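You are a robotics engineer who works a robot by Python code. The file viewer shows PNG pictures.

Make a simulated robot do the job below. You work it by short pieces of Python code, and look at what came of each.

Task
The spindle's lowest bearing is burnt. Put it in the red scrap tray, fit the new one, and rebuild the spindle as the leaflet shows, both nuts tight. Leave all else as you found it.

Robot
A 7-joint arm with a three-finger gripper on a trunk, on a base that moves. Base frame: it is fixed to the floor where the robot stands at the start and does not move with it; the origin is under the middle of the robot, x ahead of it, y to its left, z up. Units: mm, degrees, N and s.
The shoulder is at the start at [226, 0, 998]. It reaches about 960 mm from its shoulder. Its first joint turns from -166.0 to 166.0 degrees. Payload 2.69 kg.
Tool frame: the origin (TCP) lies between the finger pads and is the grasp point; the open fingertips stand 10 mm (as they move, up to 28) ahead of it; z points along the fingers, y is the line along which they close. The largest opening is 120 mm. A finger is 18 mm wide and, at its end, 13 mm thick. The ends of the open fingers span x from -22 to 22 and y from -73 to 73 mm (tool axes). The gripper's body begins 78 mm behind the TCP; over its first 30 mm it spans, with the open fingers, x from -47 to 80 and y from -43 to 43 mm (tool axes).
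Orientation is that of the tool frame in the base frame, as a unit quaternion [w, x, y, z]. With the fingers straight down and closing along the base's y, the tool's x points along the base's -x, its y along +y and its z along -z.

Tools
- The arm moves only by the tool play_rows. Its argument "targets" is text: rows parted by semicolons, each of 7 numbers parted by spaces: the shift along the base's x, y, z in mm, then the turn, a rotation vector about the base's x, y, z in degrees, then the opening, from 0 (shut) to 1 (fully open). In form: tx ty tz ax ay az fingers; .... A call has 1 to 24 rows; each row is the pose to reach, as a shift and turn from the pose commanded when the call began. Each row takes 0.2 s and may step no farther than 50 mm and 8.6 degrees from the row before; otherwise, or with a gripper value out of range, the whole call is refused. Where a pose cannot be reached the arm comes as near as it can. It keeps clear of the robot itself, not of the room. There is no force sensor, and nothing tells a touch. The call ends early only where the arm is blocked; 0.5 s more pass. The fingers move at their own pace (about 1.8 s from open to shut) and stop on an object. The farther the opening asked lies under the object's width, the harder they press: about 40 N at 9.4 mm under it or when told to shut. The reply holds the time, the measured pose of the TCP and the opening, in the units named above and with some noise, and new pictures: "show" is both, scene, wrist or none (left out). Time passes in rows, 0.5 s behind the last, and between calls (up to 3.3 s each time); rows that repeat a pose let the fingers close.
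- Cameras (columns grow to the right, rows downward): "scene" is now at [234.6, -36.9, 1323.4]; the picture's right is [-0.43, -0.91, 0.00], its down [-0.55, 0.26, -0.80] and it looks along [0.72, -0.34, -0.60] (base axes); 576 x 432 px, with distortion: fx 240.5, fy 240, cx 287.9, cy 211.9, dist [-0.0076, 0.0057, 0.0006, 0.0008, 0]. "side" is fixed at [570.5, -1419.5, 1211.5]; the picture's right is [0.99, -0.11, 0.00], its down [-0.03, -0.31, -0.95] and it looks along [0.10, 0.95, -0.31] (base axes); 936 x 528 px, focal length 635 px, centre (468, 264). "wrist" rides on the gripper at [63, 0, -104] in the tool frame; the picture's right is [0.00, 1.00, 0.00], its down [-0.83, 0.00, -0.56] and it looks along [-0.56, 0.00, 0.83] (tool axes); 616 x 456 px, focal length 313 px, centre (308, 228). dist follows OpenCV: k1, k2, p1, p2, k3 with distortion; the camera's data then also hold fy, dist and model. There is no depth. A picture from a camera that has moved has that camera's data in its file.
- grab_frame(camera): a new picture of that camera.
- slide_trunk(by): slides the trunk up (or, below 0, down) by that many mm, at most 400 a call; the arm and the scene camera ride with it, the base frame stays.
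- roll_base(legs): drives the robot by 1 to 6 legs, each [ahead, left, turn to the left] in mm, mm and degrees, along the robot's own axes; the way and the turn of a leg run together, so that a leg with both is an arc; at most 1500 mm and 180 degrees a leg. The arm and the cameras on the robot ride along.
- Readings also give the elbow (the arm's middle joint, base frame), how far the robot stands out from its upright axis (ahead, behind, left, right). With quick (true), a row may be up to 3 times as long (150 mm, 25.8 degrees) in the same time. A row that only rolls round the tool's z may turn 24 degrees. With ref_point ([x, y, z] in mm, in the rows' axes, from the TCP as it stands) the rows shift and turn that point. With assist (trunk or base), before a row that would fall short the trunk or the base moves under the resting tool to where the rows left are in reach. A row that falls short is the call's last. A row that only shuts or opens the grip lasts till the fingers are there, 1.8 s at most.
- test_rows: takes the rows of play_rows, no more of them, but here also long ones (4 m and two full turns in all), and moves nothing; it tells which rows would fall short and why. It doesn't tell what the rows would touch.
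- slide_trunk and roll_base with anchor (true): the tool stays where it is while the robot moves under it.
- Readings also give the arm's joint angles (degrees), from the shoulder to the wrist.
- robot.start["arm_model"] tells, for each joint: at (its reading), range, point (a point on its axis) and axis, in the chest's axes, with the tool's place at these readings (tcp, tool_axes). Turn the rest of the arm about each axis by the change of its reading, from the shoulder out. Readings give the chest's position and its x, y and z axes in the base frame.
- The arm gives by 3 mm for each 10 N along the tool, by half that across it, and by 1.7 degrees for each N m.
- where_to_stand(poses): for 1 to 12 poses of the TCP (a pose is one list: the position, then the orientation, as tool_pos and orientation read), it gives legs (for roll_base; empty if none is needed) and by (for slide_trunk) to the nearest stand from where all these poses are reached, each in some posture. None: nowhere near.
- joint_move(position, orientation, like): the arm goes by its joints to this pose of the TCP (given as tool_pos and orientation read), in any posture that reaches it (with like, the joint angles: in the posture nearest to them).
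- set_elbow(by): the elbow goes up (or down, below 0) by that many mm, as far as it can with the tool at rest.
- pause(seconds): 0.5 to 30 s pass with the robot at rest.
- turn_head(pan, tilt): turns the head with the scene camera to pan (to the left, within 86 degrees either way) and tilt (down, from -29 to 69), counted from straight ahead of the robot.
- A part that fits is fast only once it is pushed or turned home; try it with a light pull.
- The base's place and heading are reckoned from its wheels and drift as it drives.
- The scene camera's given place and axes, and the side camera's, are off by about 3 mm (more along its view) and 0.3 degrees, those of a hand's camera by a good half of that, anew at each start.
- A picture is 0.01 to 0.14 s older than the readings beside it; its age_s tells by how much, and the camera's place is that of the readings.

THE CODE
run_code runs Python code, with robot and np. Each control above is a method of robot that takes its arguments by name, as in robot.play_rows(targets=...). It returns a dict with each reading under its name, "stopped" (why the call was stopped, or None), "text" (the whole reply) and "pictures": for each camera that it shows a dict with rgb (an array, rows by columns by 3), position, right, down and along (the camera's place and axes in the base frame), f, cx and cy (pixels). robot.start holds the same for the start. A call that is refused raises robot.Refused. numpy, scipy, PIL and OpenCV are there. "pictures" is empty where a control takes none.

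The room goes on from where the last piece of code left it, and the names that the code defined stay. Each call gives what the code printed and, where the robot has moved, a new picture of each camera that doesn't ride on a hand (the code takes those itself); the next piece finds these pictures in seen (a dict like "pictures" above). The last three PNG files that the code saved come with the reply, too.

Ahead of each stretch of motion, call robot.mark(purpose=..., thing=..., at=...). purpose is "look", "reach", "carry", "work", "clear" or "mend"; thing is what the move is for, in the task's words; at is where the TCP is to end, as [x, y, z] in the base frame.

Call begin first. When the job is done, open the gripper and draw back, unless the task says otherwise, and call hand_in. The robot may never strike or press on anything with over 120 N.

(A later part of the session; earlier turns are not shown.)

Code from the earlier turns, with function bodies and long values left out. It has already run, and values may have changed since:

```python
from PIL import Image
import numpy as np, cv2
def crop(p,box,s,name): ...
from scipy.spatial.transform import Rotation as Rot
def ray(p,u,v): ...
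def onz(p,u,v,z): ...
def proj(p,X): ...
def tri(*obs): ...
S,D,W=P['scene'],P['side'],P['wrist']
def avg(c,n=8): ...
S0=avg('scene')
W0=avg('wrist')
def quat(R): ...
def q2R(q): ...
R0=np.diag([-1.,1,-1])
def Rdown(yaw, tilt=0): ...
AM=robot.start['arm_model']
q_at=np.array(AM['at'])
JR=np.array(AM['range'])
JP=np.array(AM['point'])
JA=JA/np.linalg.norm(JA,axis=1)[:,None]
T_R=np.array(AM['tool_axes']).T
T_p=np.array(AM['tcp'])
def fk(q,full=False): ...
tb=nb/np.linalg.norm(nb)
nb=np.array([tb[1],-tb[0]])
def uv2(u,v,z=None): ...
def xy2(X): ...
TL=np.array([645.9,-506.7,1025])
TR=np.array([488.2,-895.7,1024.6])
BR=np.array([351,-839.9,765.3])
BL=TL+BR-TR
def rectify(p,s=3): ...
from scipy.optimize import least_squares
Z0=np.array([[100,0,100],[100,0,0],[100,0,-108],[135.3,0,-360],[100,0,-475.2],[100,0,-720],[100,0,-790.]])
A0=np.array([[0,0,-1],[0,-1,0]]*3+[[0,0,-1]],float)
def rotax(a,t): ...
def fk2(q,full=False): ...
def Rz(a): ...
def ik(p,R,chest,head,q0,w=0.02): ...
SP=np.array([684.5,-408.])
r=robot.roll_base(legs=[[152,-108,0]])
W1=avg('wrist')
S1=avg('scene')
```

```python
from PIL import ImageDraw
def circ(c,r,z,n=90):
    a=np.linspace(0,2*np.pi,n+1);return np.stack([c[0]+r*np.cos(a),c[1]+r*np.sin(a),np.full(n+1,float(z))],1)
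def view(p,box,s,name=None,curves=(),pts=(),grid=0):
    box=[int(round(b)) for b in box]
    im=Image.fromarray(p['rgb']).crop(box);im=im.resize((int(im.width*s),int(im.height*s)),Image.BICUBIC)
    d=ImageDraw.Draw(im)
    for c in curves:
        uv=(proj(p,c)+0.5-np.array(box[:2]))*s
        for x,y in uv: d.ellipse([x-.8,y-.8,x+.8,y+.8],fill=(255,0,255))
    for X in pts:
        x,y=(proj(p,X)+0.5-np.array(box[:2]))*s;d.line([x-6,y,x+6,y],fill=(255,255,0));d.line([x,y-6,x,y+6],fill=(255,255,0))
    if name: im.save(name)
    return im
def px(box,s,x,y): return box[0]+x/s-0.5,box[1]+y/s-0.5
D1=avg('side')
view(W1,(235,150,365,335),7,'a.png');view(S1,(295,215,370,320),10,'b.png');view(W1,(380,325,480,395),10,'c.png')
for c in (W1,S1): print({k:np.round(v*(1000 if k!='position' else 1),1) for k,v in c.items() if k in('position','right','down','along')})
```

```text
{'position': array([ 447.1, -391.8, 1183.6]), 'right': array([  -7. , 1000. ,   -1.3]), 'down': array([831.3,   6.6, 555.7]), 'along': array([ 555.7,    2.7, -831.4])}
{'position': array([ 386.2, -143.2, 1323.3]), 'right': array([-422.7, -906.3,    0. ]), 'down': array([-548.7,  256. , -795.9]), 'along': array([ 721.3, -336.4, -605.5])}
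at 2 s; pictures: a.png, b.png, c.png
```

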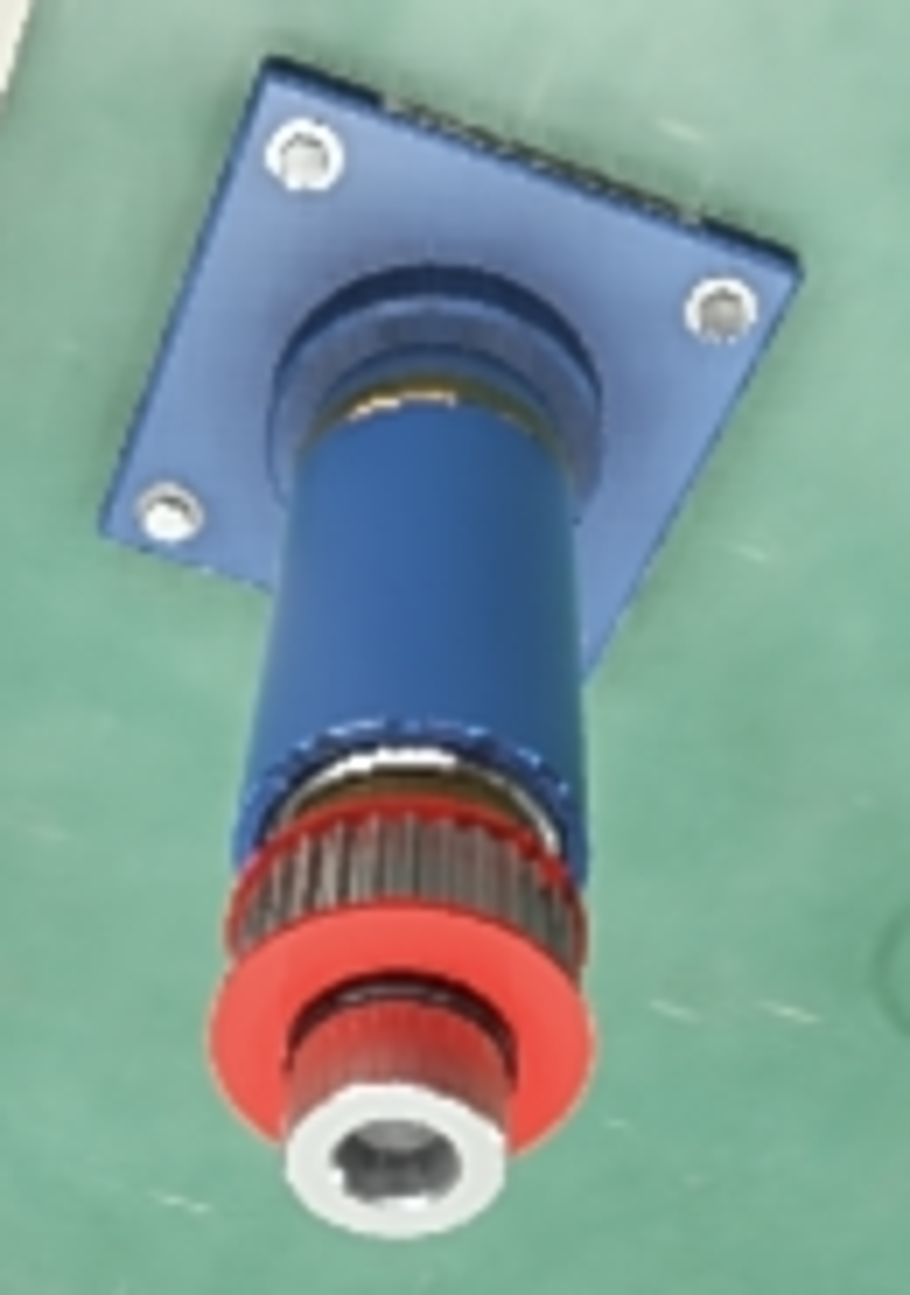

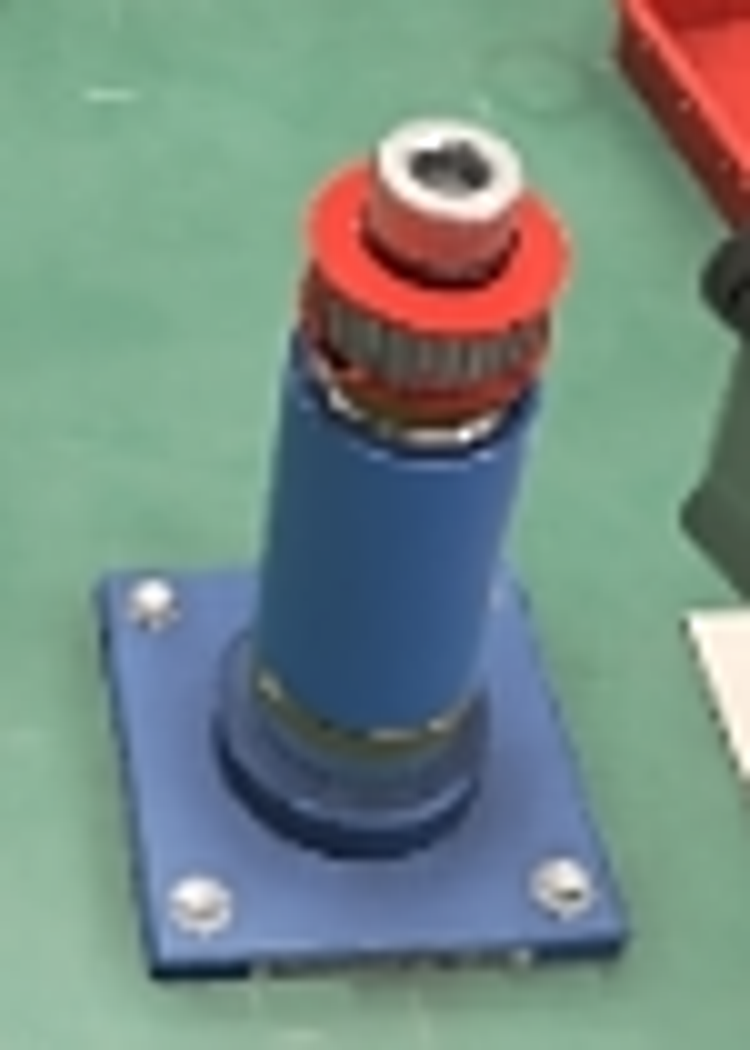

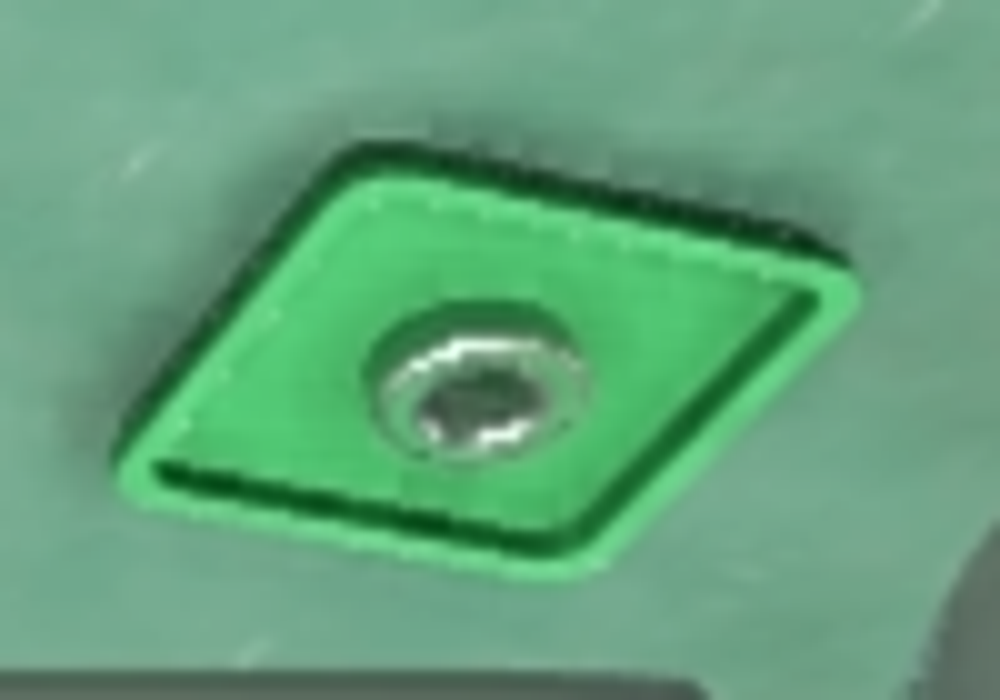

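```python
def view(p,box,s,name=None,curves=(),pts=(),grid=0):
    box=[int(round(b)) for b in box]
    im=Image.fromarray(p['rgb']).crop(box);im=im.resize((int(im.width*s),int(im.height*s)),Image.BICUBIC)
    d=ImageDraw.Draw(im)
    for c in curves:
        uv=(proj(p,c)-np.array(box[:2]))*s
        for x,y in uv: d.rectangle([x-.6,y-.6,x+.6,y+.6],fill=(255,0,255))
    for X in pts:
        x,y=(proj(p,X)-np.array(box[:2]))*s;d.line([x-6,y,x+6,y],fill=(255,255,0));d.line([x,y-6,x,y+6],fill=(255,255,0))
    if name: im.save(name)
    return im
def px(box,s,x,y): return box[0]+x/s,box[1]+y/s
bw=(235,150);bs=(295,215);bd=(430,195)
oW=(W1,*px(bw,7,396,1160));oS=(S1,*px(bs,10,449,170));oD=(D1,*px(bd,7,282,98))
print(tri(oW,oS),tri(oW,oD),tri(oS,oD),tri(oW,oS,oD))
print('bolt NR',tri((W1,*px(bw,7,304,160)),(S1,*px(bs,10,561,880)),(W0,*px((170,230),7,338,190))))
print('bolt NL',tri((W1,*px(bw,7,720,315)),(S1,*px(bs,10,200,898)),(W0,*px((170,230),7,705,298))))
print('bolt FR',tri((W1,*px(bw,7,168,517)),(D1,*px(bd,7,416,985)),(W0,*px((170,230),7,255,447))))
print('new brg',tri((W1,*px((380,325),10,483,397)),(D1,*px((590,240),10,422,246))))
c=tri(oW,oS,oD)[0]
cur=[circ(c,15.5,c[2]),circ(c,28.3,957),circ(c,28.3,933),circ(c,28.5,918),circ(c,28.5,812),circ(c,28.5,803),circ(c,36,787),circ(c,36,772)]
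view(W1,(235,150,365,335),7,'a.png',cur);view(D1,(430,195,520,355),8,'b.png',cur)
```

```text
(array([ 687.1, -406.3,  977.6]), [0.4, 0.4]) (array([ 685. , -406.5,  978. ]), [1.4, 1.4]) (array([ 685.1, -405.6,  977.5]), [1.2, 1.2]) (array([ 685.5, -406. ,  977.9]), [1.2, 0.8, 1.8])
bolt NR (array([ 628.3, -433.3,  775.6]), [1.2, 1.9, 2.6])
bolt NL (array([ 662. , -347.8,  776.3]), [1.1, 1.5, 2.1])
bolt FR (array([ 710.5, -468. ,  778.4]), [1.8, 2.2, 2.3])
new brg (array([1078.6, -123. ,  776.5]), [0.7, 0.7])
at 2 s; pictures: a.png, b.png
```

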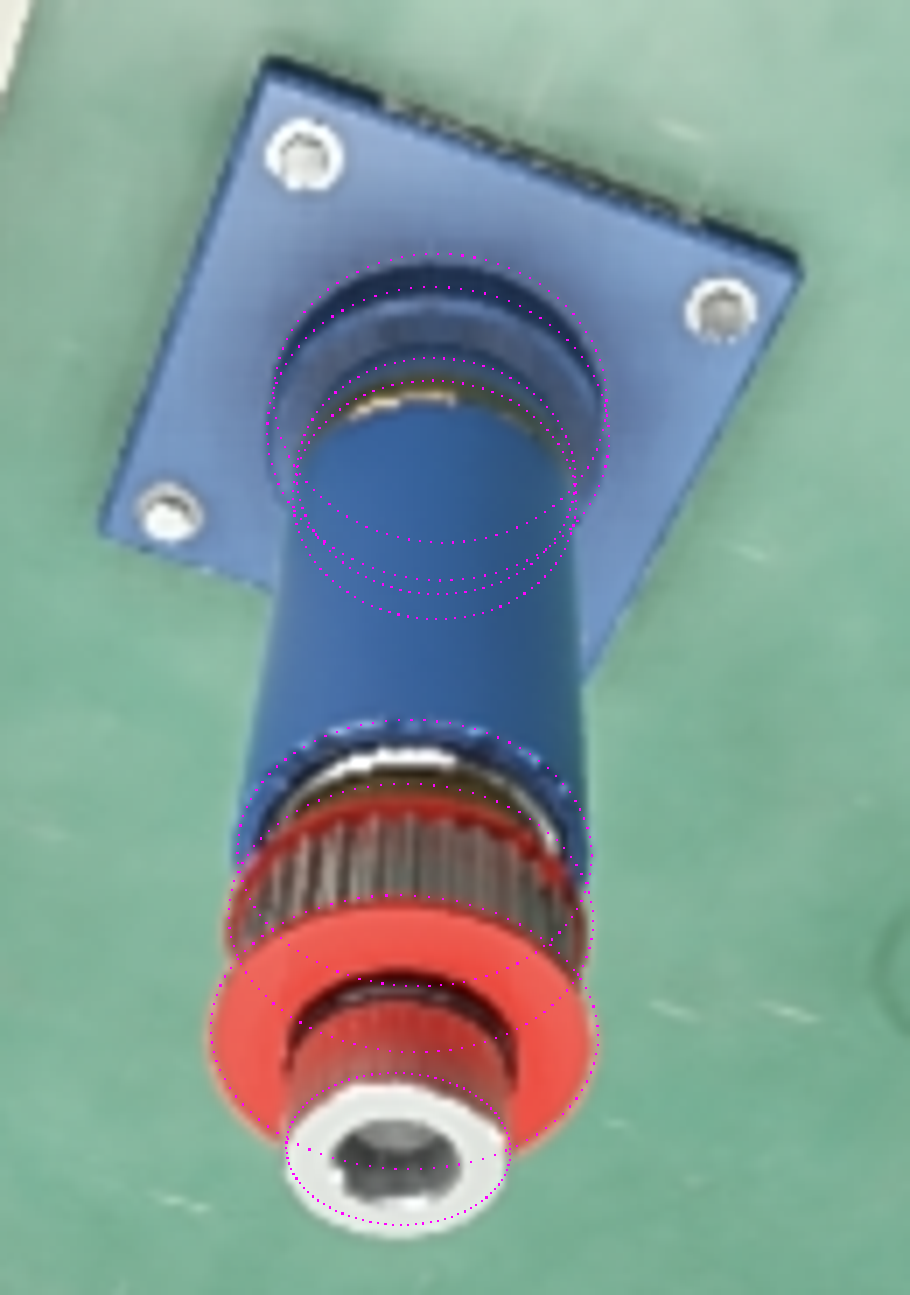

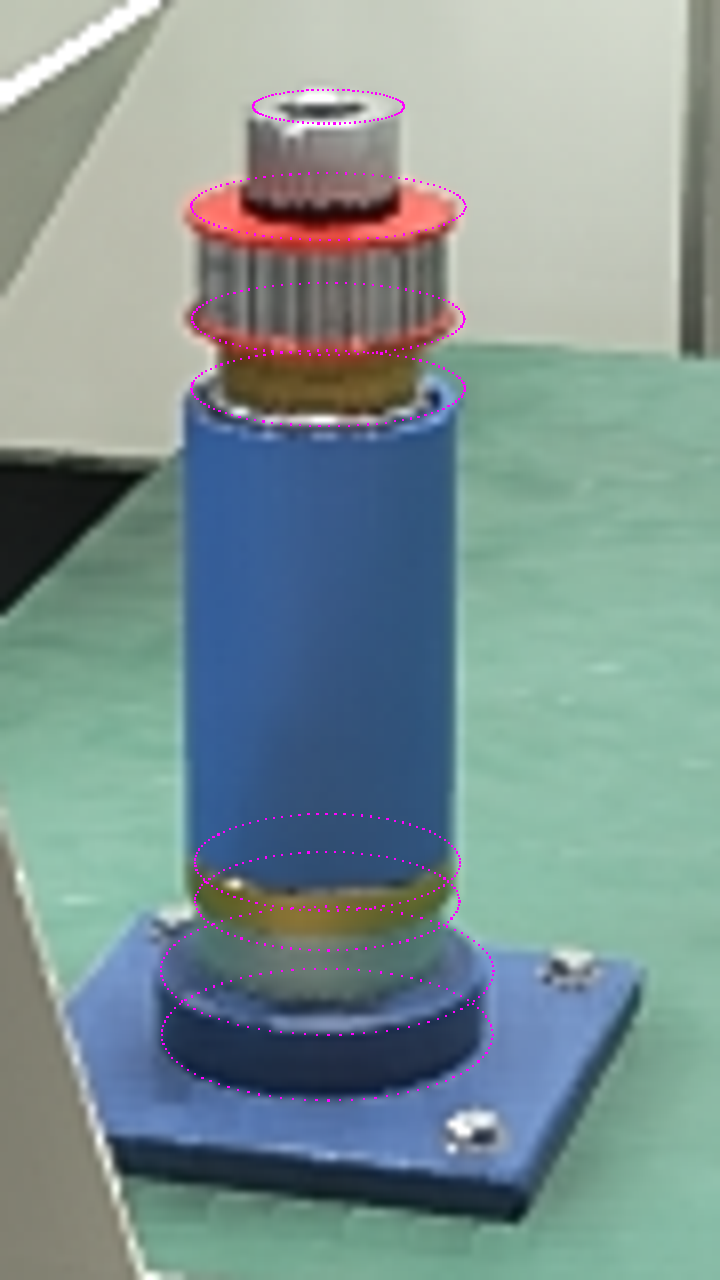

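```python
for i in range(4):
    r=robot.grab_frame(camera='wrist');p=r['pictures']['wrist'];print(p['position'],p['right']*1000,p['along']*1000,p['age_s'],r['taken'])
print(r['text'])
class St: pass
st=St();st.p=np.array([509.3,-391.7,1080.0]);st.R=Rz(0.2)@R0;st.g=120.;st.log=[]
def rv(R): return np.degrees(Rot.from_matrix(R).as_rotvec())
def rows_text(poses,p0=None,Rb=None):
    p0=st.p if p0 is None else p0;Rb=st.R if Rb is None else Rb
    out=[];prev=np.zeros(3)
    for p,R,g in poses:
        v=rv(R@Rb.T);n=np.linalg.norm(v)
        if n>1e-6:
            c=[v+v/n*360*k for k in(-1,0,1)];v=min(c,key=lambda a:np.linalg.norm(a-prev))
        prev=v
        out.append(' '.join('%.3f'%x for x in [*(p-p0),*v])+' %.4f'%np.clip(g/120,0,1))
    return '; '.join(out)
def line(a,b,step=40,ang=7.5,n=None,ease=False):
    (p0,Ra,g0),(p1,Rb,g1)=a,b;p0=np.array(p0,float);p1=np.array(p1,float)
    v=rv(Rb@Ra.T)
    if n is None: n=max(1,int(np.ceil(max(np.linalg.norm(p1-p0)/step,np.linalg.norm(v)/ang))))
    T=np.arange(1,n+1)/n
    return [(p0+(p1-p0)*t,Rot.from_rotvec(np.radians(v*t)).as_matrix()@Ra,g0+(g1-g0)*t) for t in T]
def cur(): return (st.p.copy(),st.R.copy(),st.g)
def test(poses):
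    print(robot.test_rows(targets=rows_text(poses))['text'])
SP=np.array([686.3,-406.2])
poses=line(cur(),([*SP,1035],Rdown(-80),55))
print(len(poses));test(poses)
```

```text
[ 447.1 -391.8 1183.6] [  -7.  1000.    -1.3] [ 555.7    2.7 -831.4] 0.042 
[ 447.1 -391.8 1183.6] [  -7.  1000.    -1.3] [ 555.7    2.7 -831.4] 0.042 
[ 447.1 -391.8 1183.6] [  -7.  1000.    -1.3] [ 555.7    2.7 -831.4] 0.042 
[ 447.1 -391.8 1183.6] [  -7.  1000.    -1.3] [ 555.7    2.7 -831.4] 0.042 
taken
11
every row is in reach
at 2 s; pictures: scene, side
```

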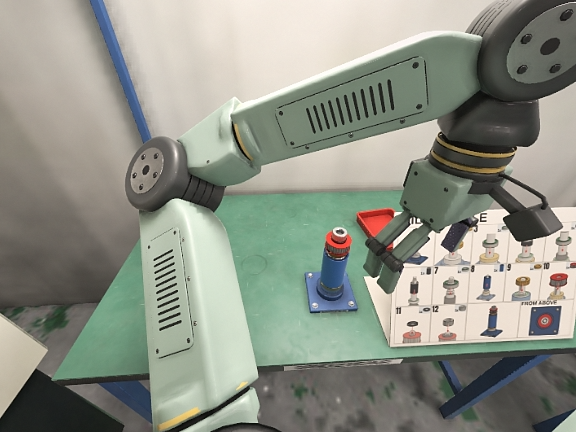

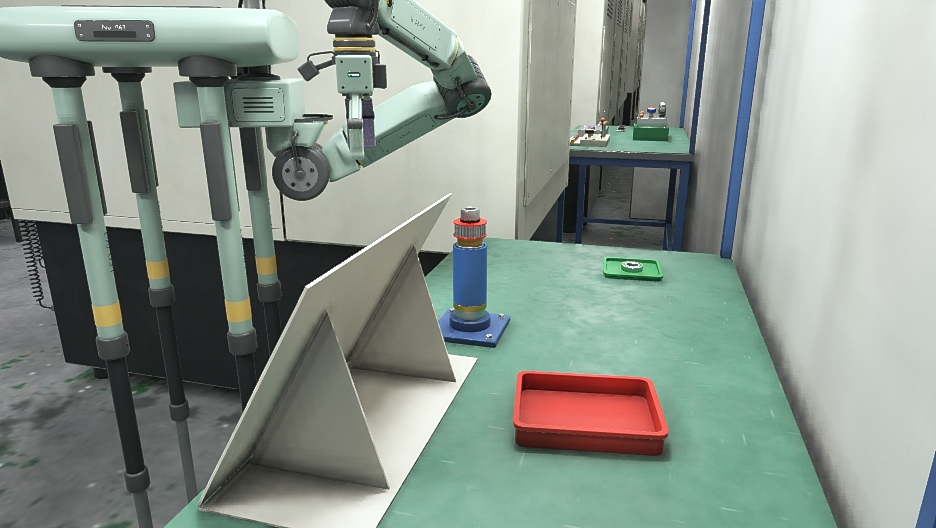

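```python
def play(poses,quick=False,verbose=True):
    k=0
    while k<len(poses):
        ch=poses[k:k+24];k+=24
        kw=dict(quick=True) if quick else {}
        r=robot.play_rows(targets=rows_text(ch),**kw)
        st.r=r
        st.p,st.R,st.g=np.array(ch[-1][0],float),ch[-1][1].copy(),ch[-1][2]
        e=np.array(r['tool_pos'])-st.p;er=rv(q2R(r['orientation'])@st.R.T)
        st.log.append((st.p.copy(),st.R.copy(),st.g,r['tool_pos'],r['orientation'],r['finger_gap'],r['joint angles']))
        if verbose: print('t',r['time_s'],'cmd',st.p,'err',e,'rot err',er,'gap',r['finger_gap'],'q',np.round(r['joint angles']),'chest',r['chest position'])
        if r['stopped']:
            print('STOPPED',r['text']);return r
    return r
robot.mark(purpose="reach",thing="the top nut",at=[*SP,1025])
r=play(line(cur(),([*SP,1025],Rdown(-80),50)));print(r['text'])
W2=avg('wrist',4);D2=avg('side',4);S2=avg('scene',4)
view(W2,(108,60,508,400),3,'a.png',[circ(SP,15.5,977.5),circ(SP,28.3,956)]);view(D2,(420,110,520,260),8,'b.png',pts=[st.p,st.p-[0,0,28]])
Image.fromarray(rectify(S2)).save('c.png')
```

```text
t 4.4 cmd [ 686.3 -406.2 1025. ] err [-0.2 -0.1  0.3] rot err [-0.2 -0.  -0. ] gap 50.2 q [-10. 106.  63. 103.  66. 111. 159.] chest [277.7, -106.5, 999.3]
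time_s: 4.4
tool_pos: [686.1, -406.3, 1025.3]
orientation: [0.001, 0.643, 0.766, -0.001]
finger_gap: 50.2
joint angles: [-10.3, 106.5, 62.9, 103.0, 66.2, 111.1, 159.0]
elbow: [719.0, -77.6, 1118.6]
joints allow a turn about the tool's z of: [10.0, -340.0]
trunk travel left (down, up): [-575.0, 38.0]
robot x, y, heading: [150.7, -110.4, 0.5]
stands out: [633.0, 306.0, 306.0, 350.0]
chest position: [277.7, -106.5, 999.3]
chest axes: [[1.0, 0.0026, 0.0002], [-0.0026, 1.0, 0.0], [-0.0002, 0.0, 1.0]]
head pan, tilt: [-25.2, 37.2]
at 4 s; pictures: scene, side, a.png, b.png, c.png
```

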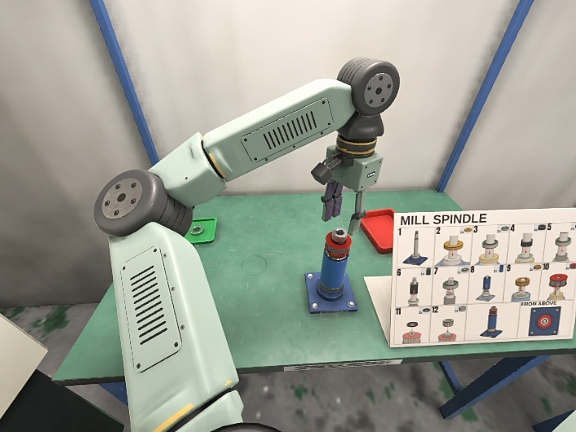

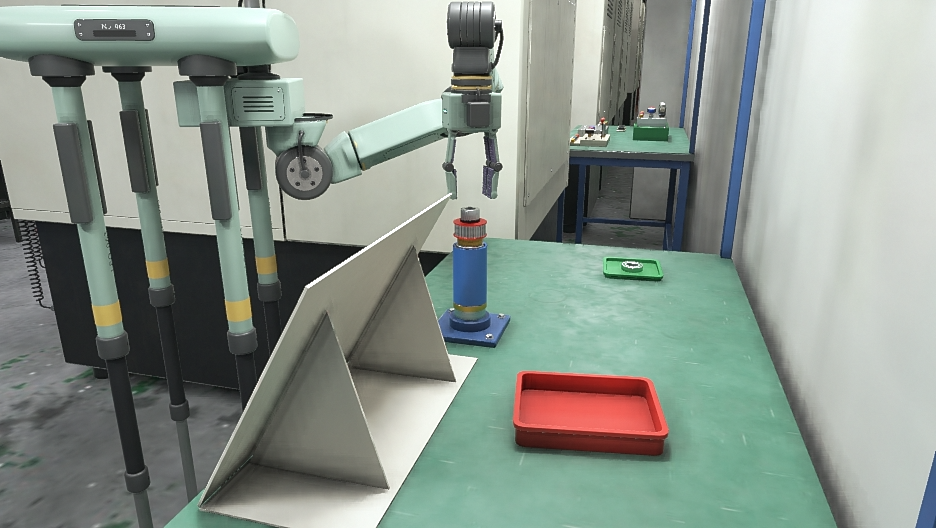

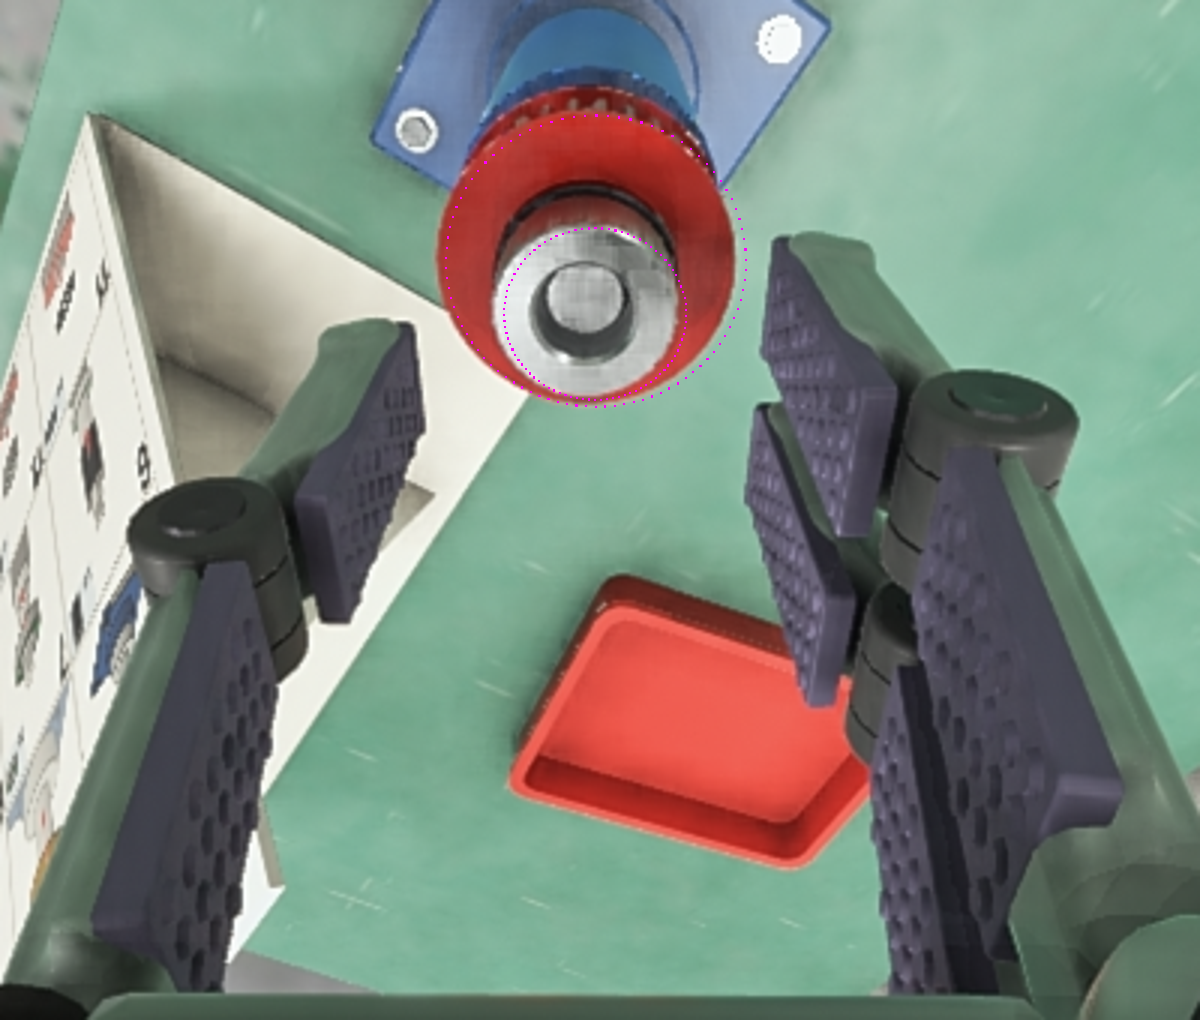

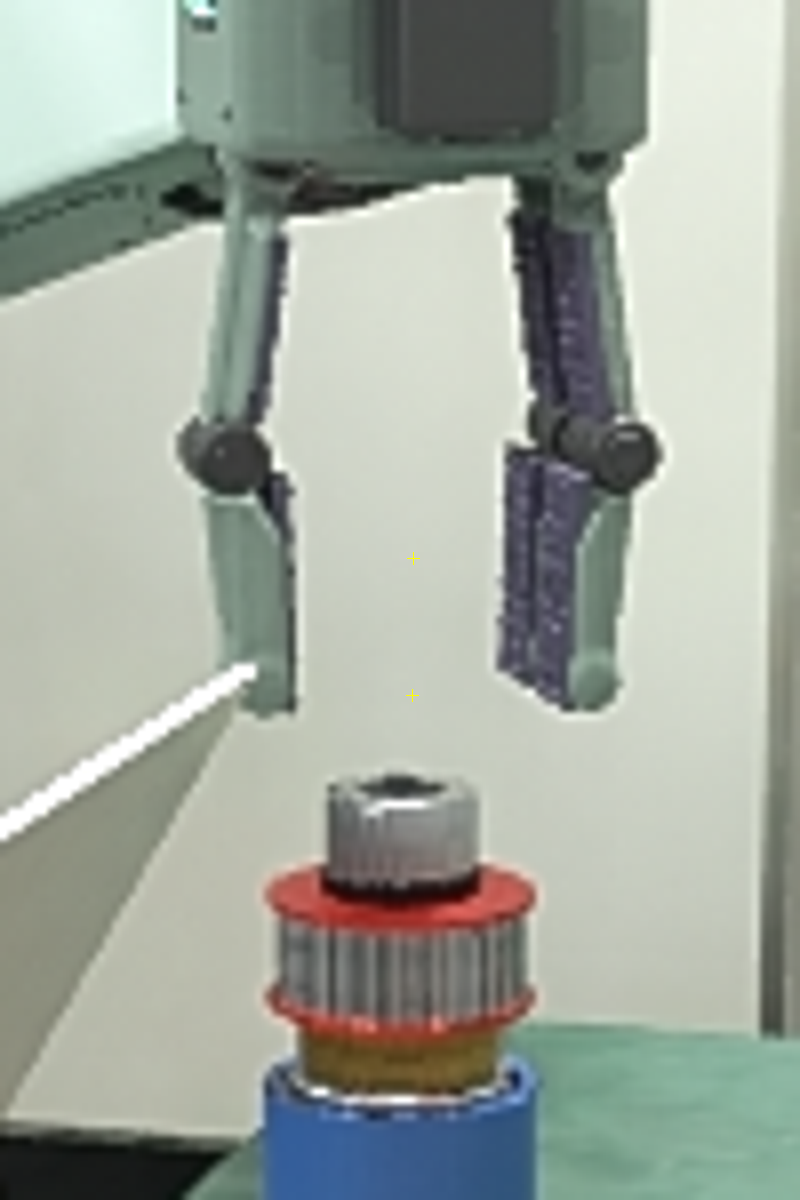

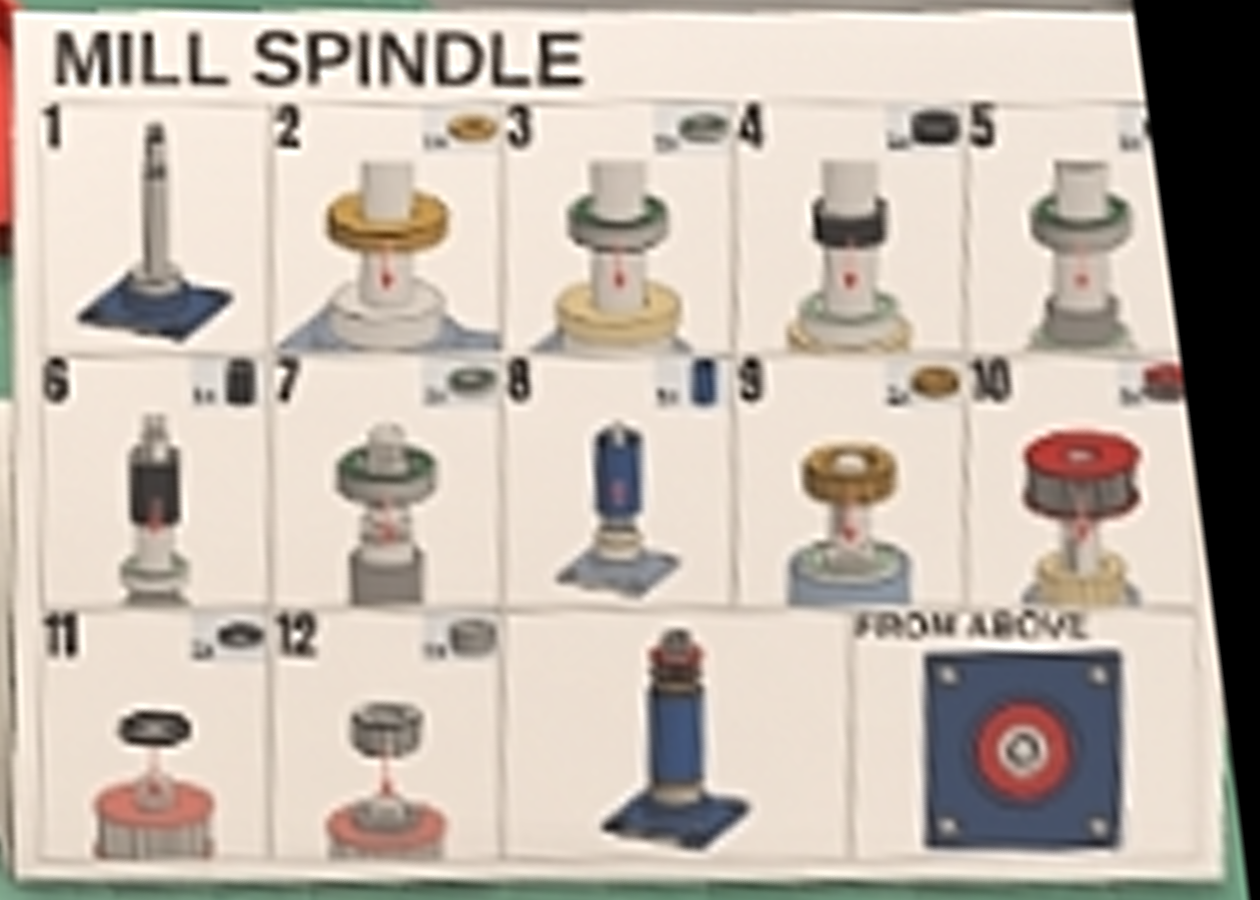

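```python
from scipy.ndimage import map_coordinates, gaussian_filter1d
def edges(p,c,r,z,arcs=((0,360),),w=3.0,n=120,chan=None,sign=0):
    im=p['rgb'].astype(float)
    a=np.concatenate([np.radians(np.arange(a0,a1,360/n)) for a0,a1 in arcs])
    X=np.stack([c[0]+r*np.cos(a),c[1]+r*np.sin(a),np.full(len(a),float(z))],1)
    X2=np.stack([c[0]+r*np.cos(a+.01),c[1]+r*np.sin(a+.01),np.full(len(a),float(z))],1)
    U=proj(p,X);T=proj(p,X2)-U;N=np.stack([T[:,1],-T[:,0]],1);N/=np.linalg.norm(N,axis=1)[:,None]
    cc=proj(p,np.array([c[0],c[1],z]));N*=np.sign(((U-cc)*N).sum(1))[:,None]
    s=np.arange(-w-1,w+1.01,.1);Q=U[:,None]+s[None,:,None]*N[:,None]
    if chan is None: prof=np.stack([map_coordinates(im[...,k],[Q[...,1]-.5,Q[...,0]-.5],order=1) for k in range(3)],-1)
    else: prof=map_coordinates(im@np.array(chan,float),[Q[...,1]-.5,Q[...,0]-.5],order=1)[...,None]
    g=gaussian_filter1d(prof,5,axis=1,order=1)
    g=np.linalg.norm(g,axis=2) if sign==0 else sign*g[...,0]
    g[:,:10]=0;g[:,-10:]=0
    k=g.argmax(1);return Q[np.arange(len(a)),k],g.max(1)*10
def fitc(p,c,r,z,free='r',arcs=((0,360),),w=3.0,chan=None,sign=0,it=3,thr=8,ret=False):
    c=np.array(c[:2],float)
    for i in range(it):
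        E,gm=edges(p,c,r,z,arcs,w if i==0 else min(w,2.0),chan=chan,sign=sign);E=E[gm>thr]
        o=np.array(p['position']);Dd=np.array([ray(p,*e)[1] for e in E])
        def f(x):
            zz=x[2] if free=='z' else z;rr=x[2] if free=='r' else r
            X=o+Dd*((zz-o[2])/Dd[:,2])[:,None];return np.linalg.norm(X[:,:2]-x[:2],axis=1)-rr
        x0=[*c]+([r] if free=='r' else [z] if free=='z' else [])
        s=least_squares(f,x0,loss='cauchy',f_scale=0.2);c=s.x[:2]
        if free=='r': r=s.x[2]
        if free=='z': z=s.x[2]
    res=np.abs(s.fun)
    return np.array([c[0],c[1],z,r,np.median(res),(res<.4).mean()])
np.set_printoptions(precision=2,suppress=True)
for p in (W1,W2):
    print(fitc(p,(685.3,-406),15.5,977.5,w=4),fitc(p,(685.3,-406),28.3,956,w=4,chan=(1,-1,0),sign=-1))
def toolcam(p,pos,R):
    q=dict(p);q['position']=R.T@(np.array(p['position'])-pos)
    for k in('right','down','along'): q[k]=R.T@np.array(p[k])
    return q
for p,pos,R in [(W0,robot.start['tool_pos'],q2R(robot.start['orientation'])),(W2,r['tool_pos'],q2R(r['orientation'])),(W2,st.p,st.R)]:
    t=toolcam(p,np.array(pos),R);print(t['position'],t['right']*100,t['along']*100)
TC=dict(W2);TC['position']=np.array([63,0,-104.]);TC['right']=np.array([0,1.,0]);a=np.radians(33.75);TC['along']=np.array([-np.sin(a),0,np.cos(a)]);TC['down']=np.array([-np.cos(a),0,-np.sin(a)])
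def padpts(g,e): return [np.array([x,-g/2,z]) for x in(-9,9) for z in (e,e-44)]+[np.array([x,g/2,z]) for x in(-22,-4,4,22) for z in (e,e-44)]
view(TC,(190,120,430,310),5,'a.png',pts=padpts(50.2,28))
T0=dict(TC);T0['rgb']=W1['rgb']
view(T0,(40,140,580,350),2.5,'b.png',pts=padpts(120,10))
```

```text
[ 688.59 -406.48  977.5    15.46    0.16    0.81] [ 687.69 -406.68  956.     28.67    0.28    0.67]
[ 684.51 -405.99  977.5    15.4     0.1     0.82] [ 684.36 -405.96  956.     28.18    0.1     0.95]
[  62.6     0.37 -106.  ] [  0.52 100.     0.15] [-55.7    0.16  83.05]
[  62.67    1.1  -102.98] [  0.56 100.     0.27] [-55.44   0.08  83.23]
[  62.89    0.94 -103.1 ] [  0.52 100.     0.3 ] [-55.67   0.04  83.07]
at 4 s; pictures: a.png, b.png
```

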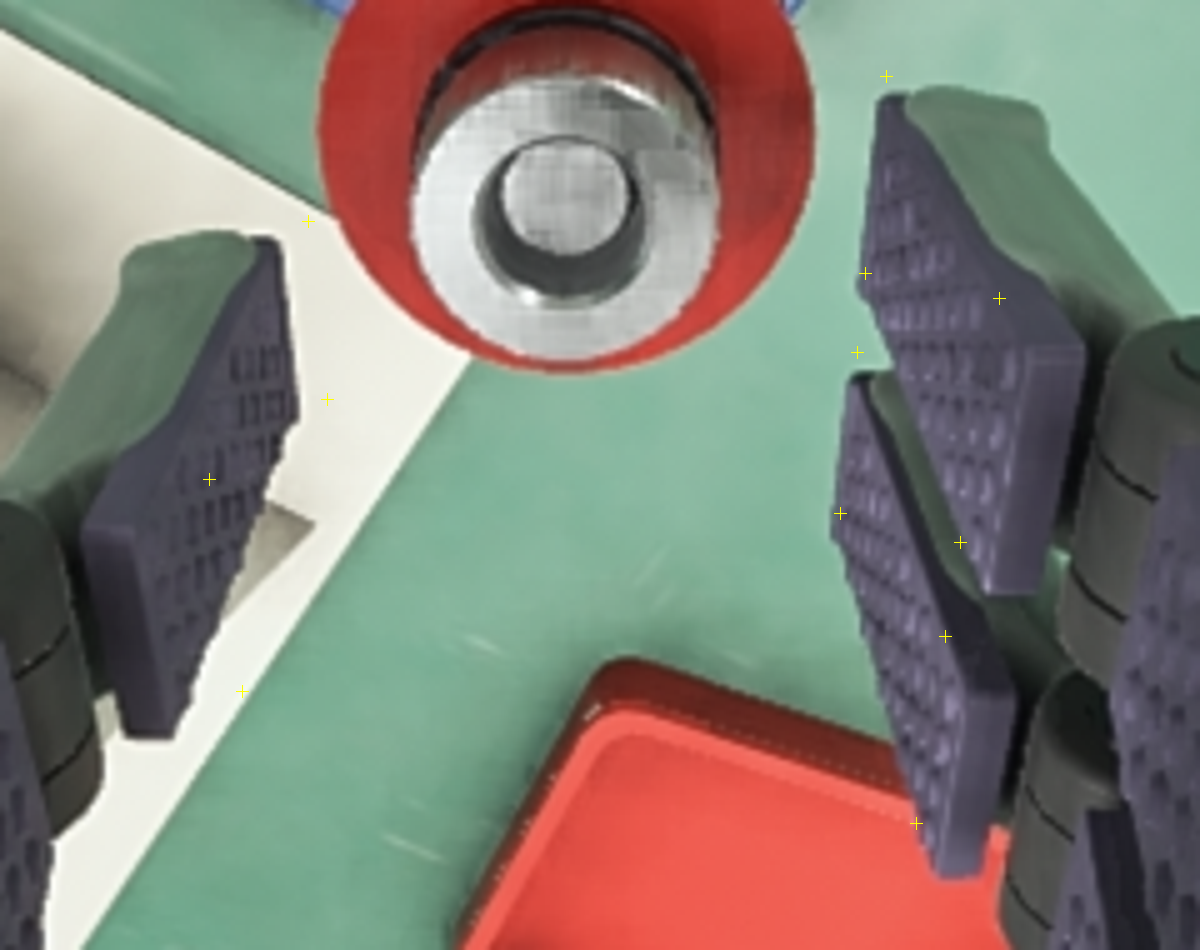

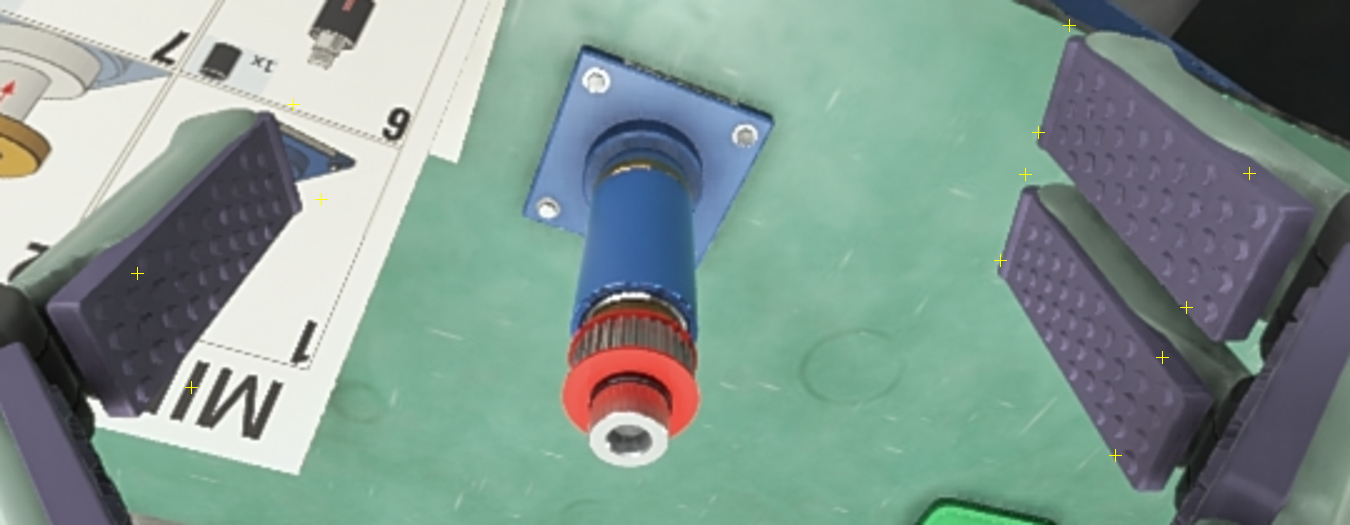

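```python
SP=np.array([685.4,-405.0])
robot.mark(purpose="reach",thing="the top nut",at=[*SP,990])
a=([*SP,990],Rdown(-88),42)
poses=line(cur(),a,step=20)+[(np.array(a[0]),a[1],0)]
r=play(poses);print(r['text'])
W3=avg('wrist',4);D3=avg('side',4)
view(W3,(190,100,430,310),5,'a.png');view(D3,(430,170,510,260),10,'b.png')
print(fitc(W3,SP,15.4,977.5,w=4))
```

```text
t 6.1 cmd [ 685.4 -405.   990. ] err [-0.3 -0.1  0.9] rot err [ 0.    0.   -0.06] gap 30.0 q [-12. 106.  67. 107.  67. 107. 167.] chest [277.5, -106.4, 997.7]
time_s: 6.1
tool_pos: [685.1, -405.1, 990.9]
orientation: [0.0, 0.695, 0.719, 0.0]
finger_gap: 30.0
joint angles: [-12.2, 105.8, 66.6, 106.9, 67.2, 106.7, 166.9]
elbow: [717.4, -67.0, 1108.2]
joints allow a turn about the tool's z of: [0.0, -340.0]
trunk travel left (down, up): [-575.0, 38.0]
robot x, y, heading: [150.7, -110.4, 0.5]
stands out: [635.0, 306.0, 306.0, 347.0]
chest position: [277.5, -106.4, 997.7]
chest axes: [[1.0, 0.0027, 0.0001], [-0.0027, 1.0, 0.0], [-0.0001, 0.0, 1.0]]
head pan, tilt: [-25.2, 37.2]
[ 684.16 -406.4   977.5    15.36    0.18    0.75]
at 6 s; pictures: scene, side, a.png, b.png
```

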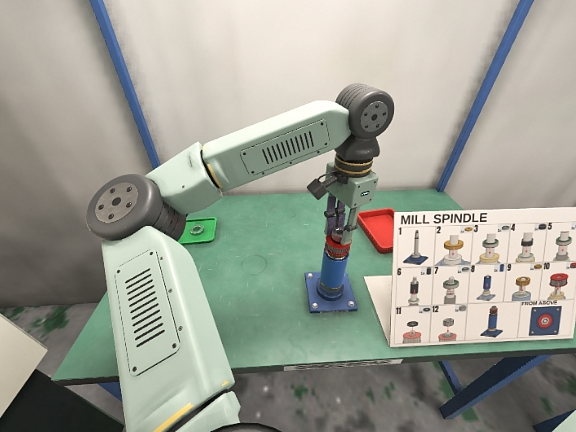

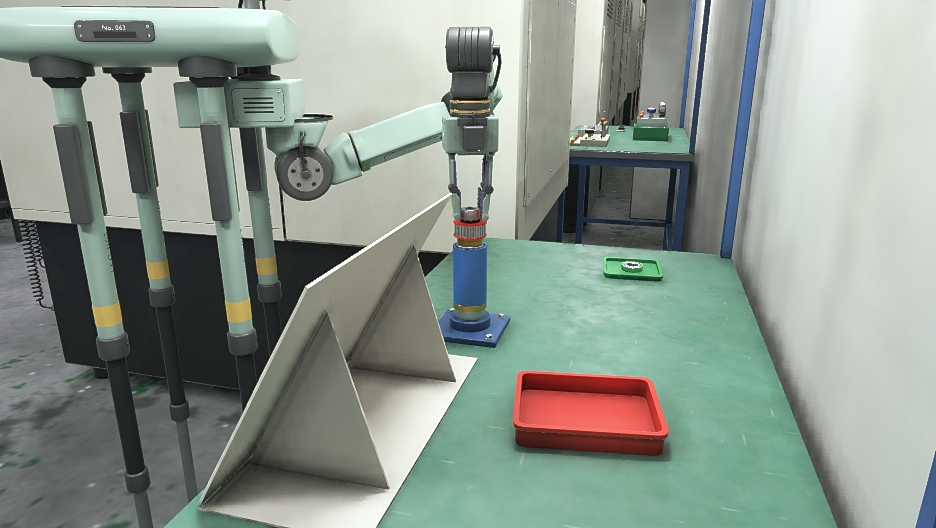

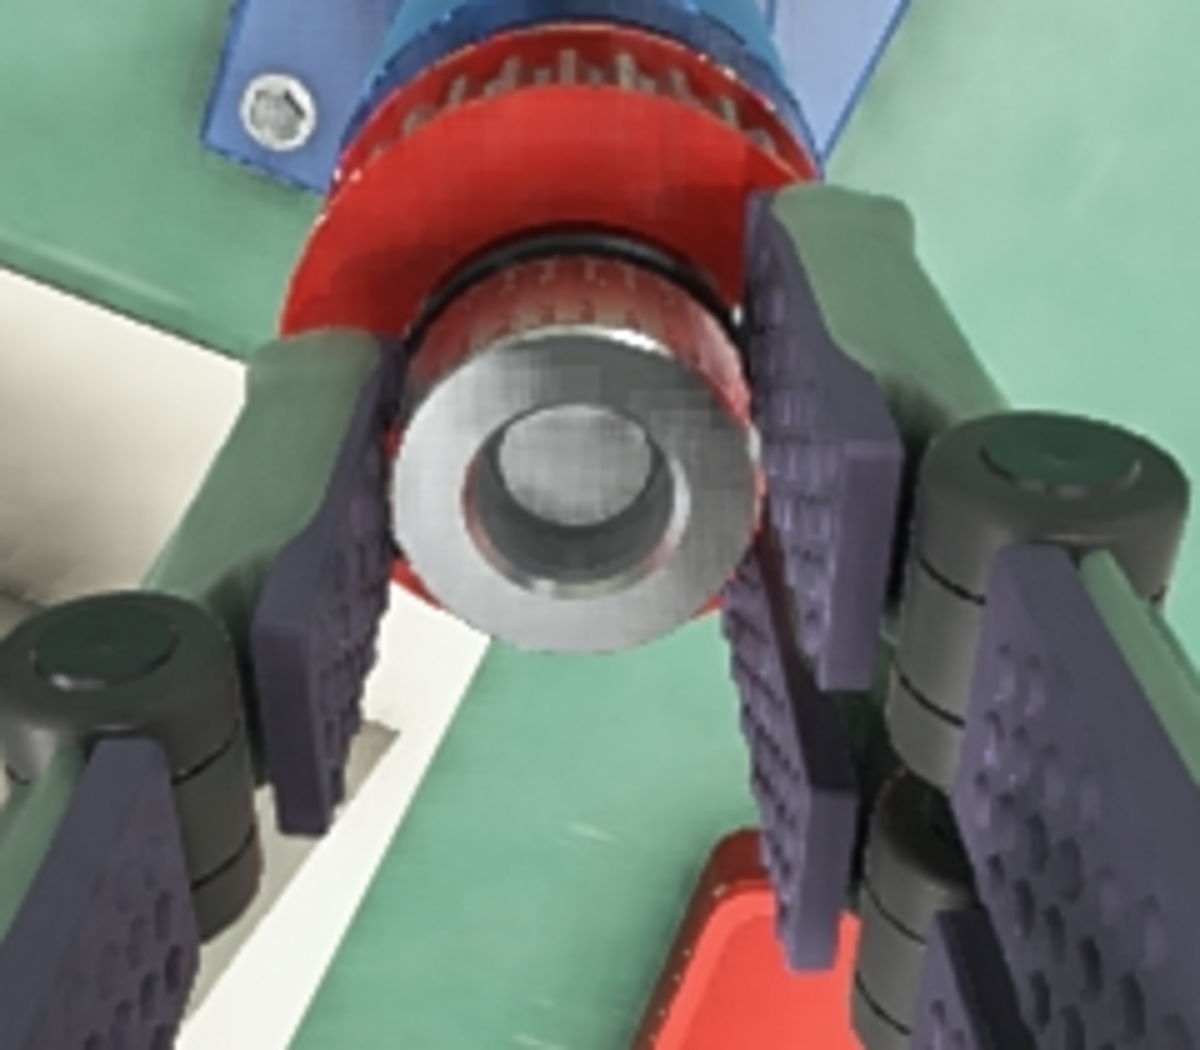

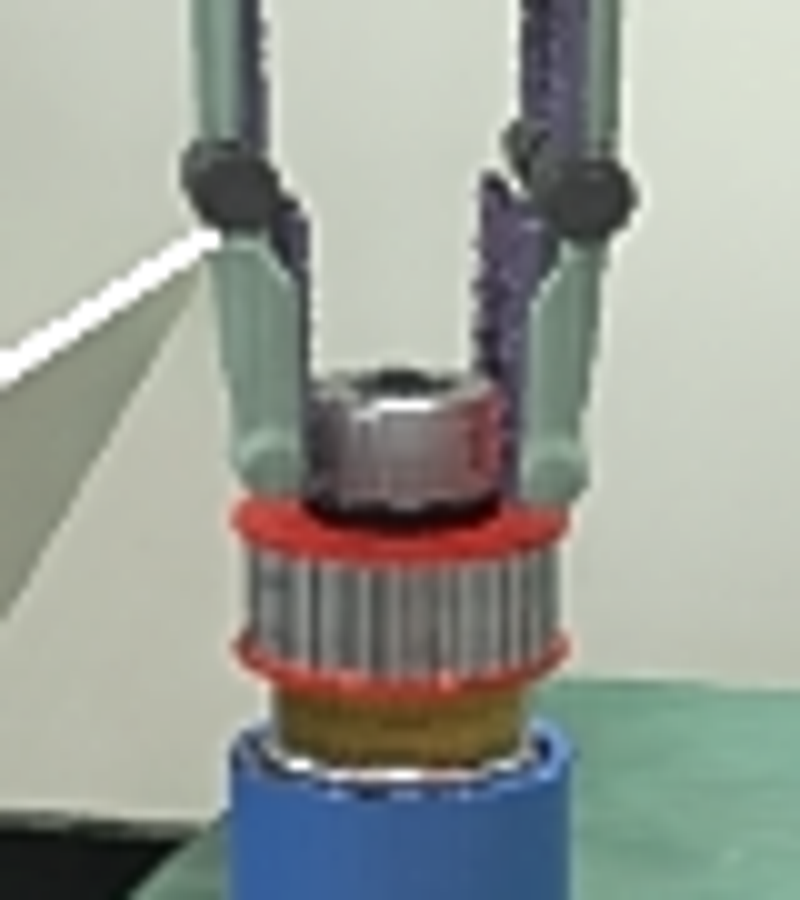

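```python
st.yaw=-88.
def roll(dyaw,dz=0,step=23.5,g=None,first=()):
    g=st.g if g is None else g
    A=list(first);a0=A[-1] if A else 0
    n=int(np.ceil(abs(dyaw-a0)/step));A+=list(a0+(dyaw-a0)*np.arange(1,n+1)/n)
    return [(st.p+[0,0,dz*a/dyaw],Rz(a)@st.R,g) for a in A]
robot.mark(purpose="work",thing="the top nut",at=[*SP,991])
try:
    r=play(roll(180,1.0,first=(8,22)))
except robot.Refused as e:
    print('refused',e);r=play(roll(180,0,first=(8,22)))
st.yaw+=180
W4=avg('wrist',4);D4=avg('side',4)
view(W4,(190,100,430,310),5,'a.png');view(D4,(430,170,510,260),10,'b.png')
print(fitc(W4,SP,15.4,977.5,w=4))
for p in (W3,W4): print(fitc(p,SP,28.2,956,w=4,chan=(1,-1,0),sign=-1))
```

```text
t 8.3 cmd [ 685.4 -405.   991. ] err [ 0.5  0.4 -0.5] rot err [ 0.4   0.09 -0.06] gap 30.0 q [-16. 115.  73. 107.  61.  98.  -8.] chest [276.9, -105.7, 997.4]
[ 687.86 -403.66  977.5    15.85    0.14    0.68]
[ 684.73 -406.85  956.     29.16    0.2     0.7 ]
[ 687.36 -403.83  956.     28.91    0.19    0.62]
at 8 s; pictures: scene, side, a.png, b.png
```

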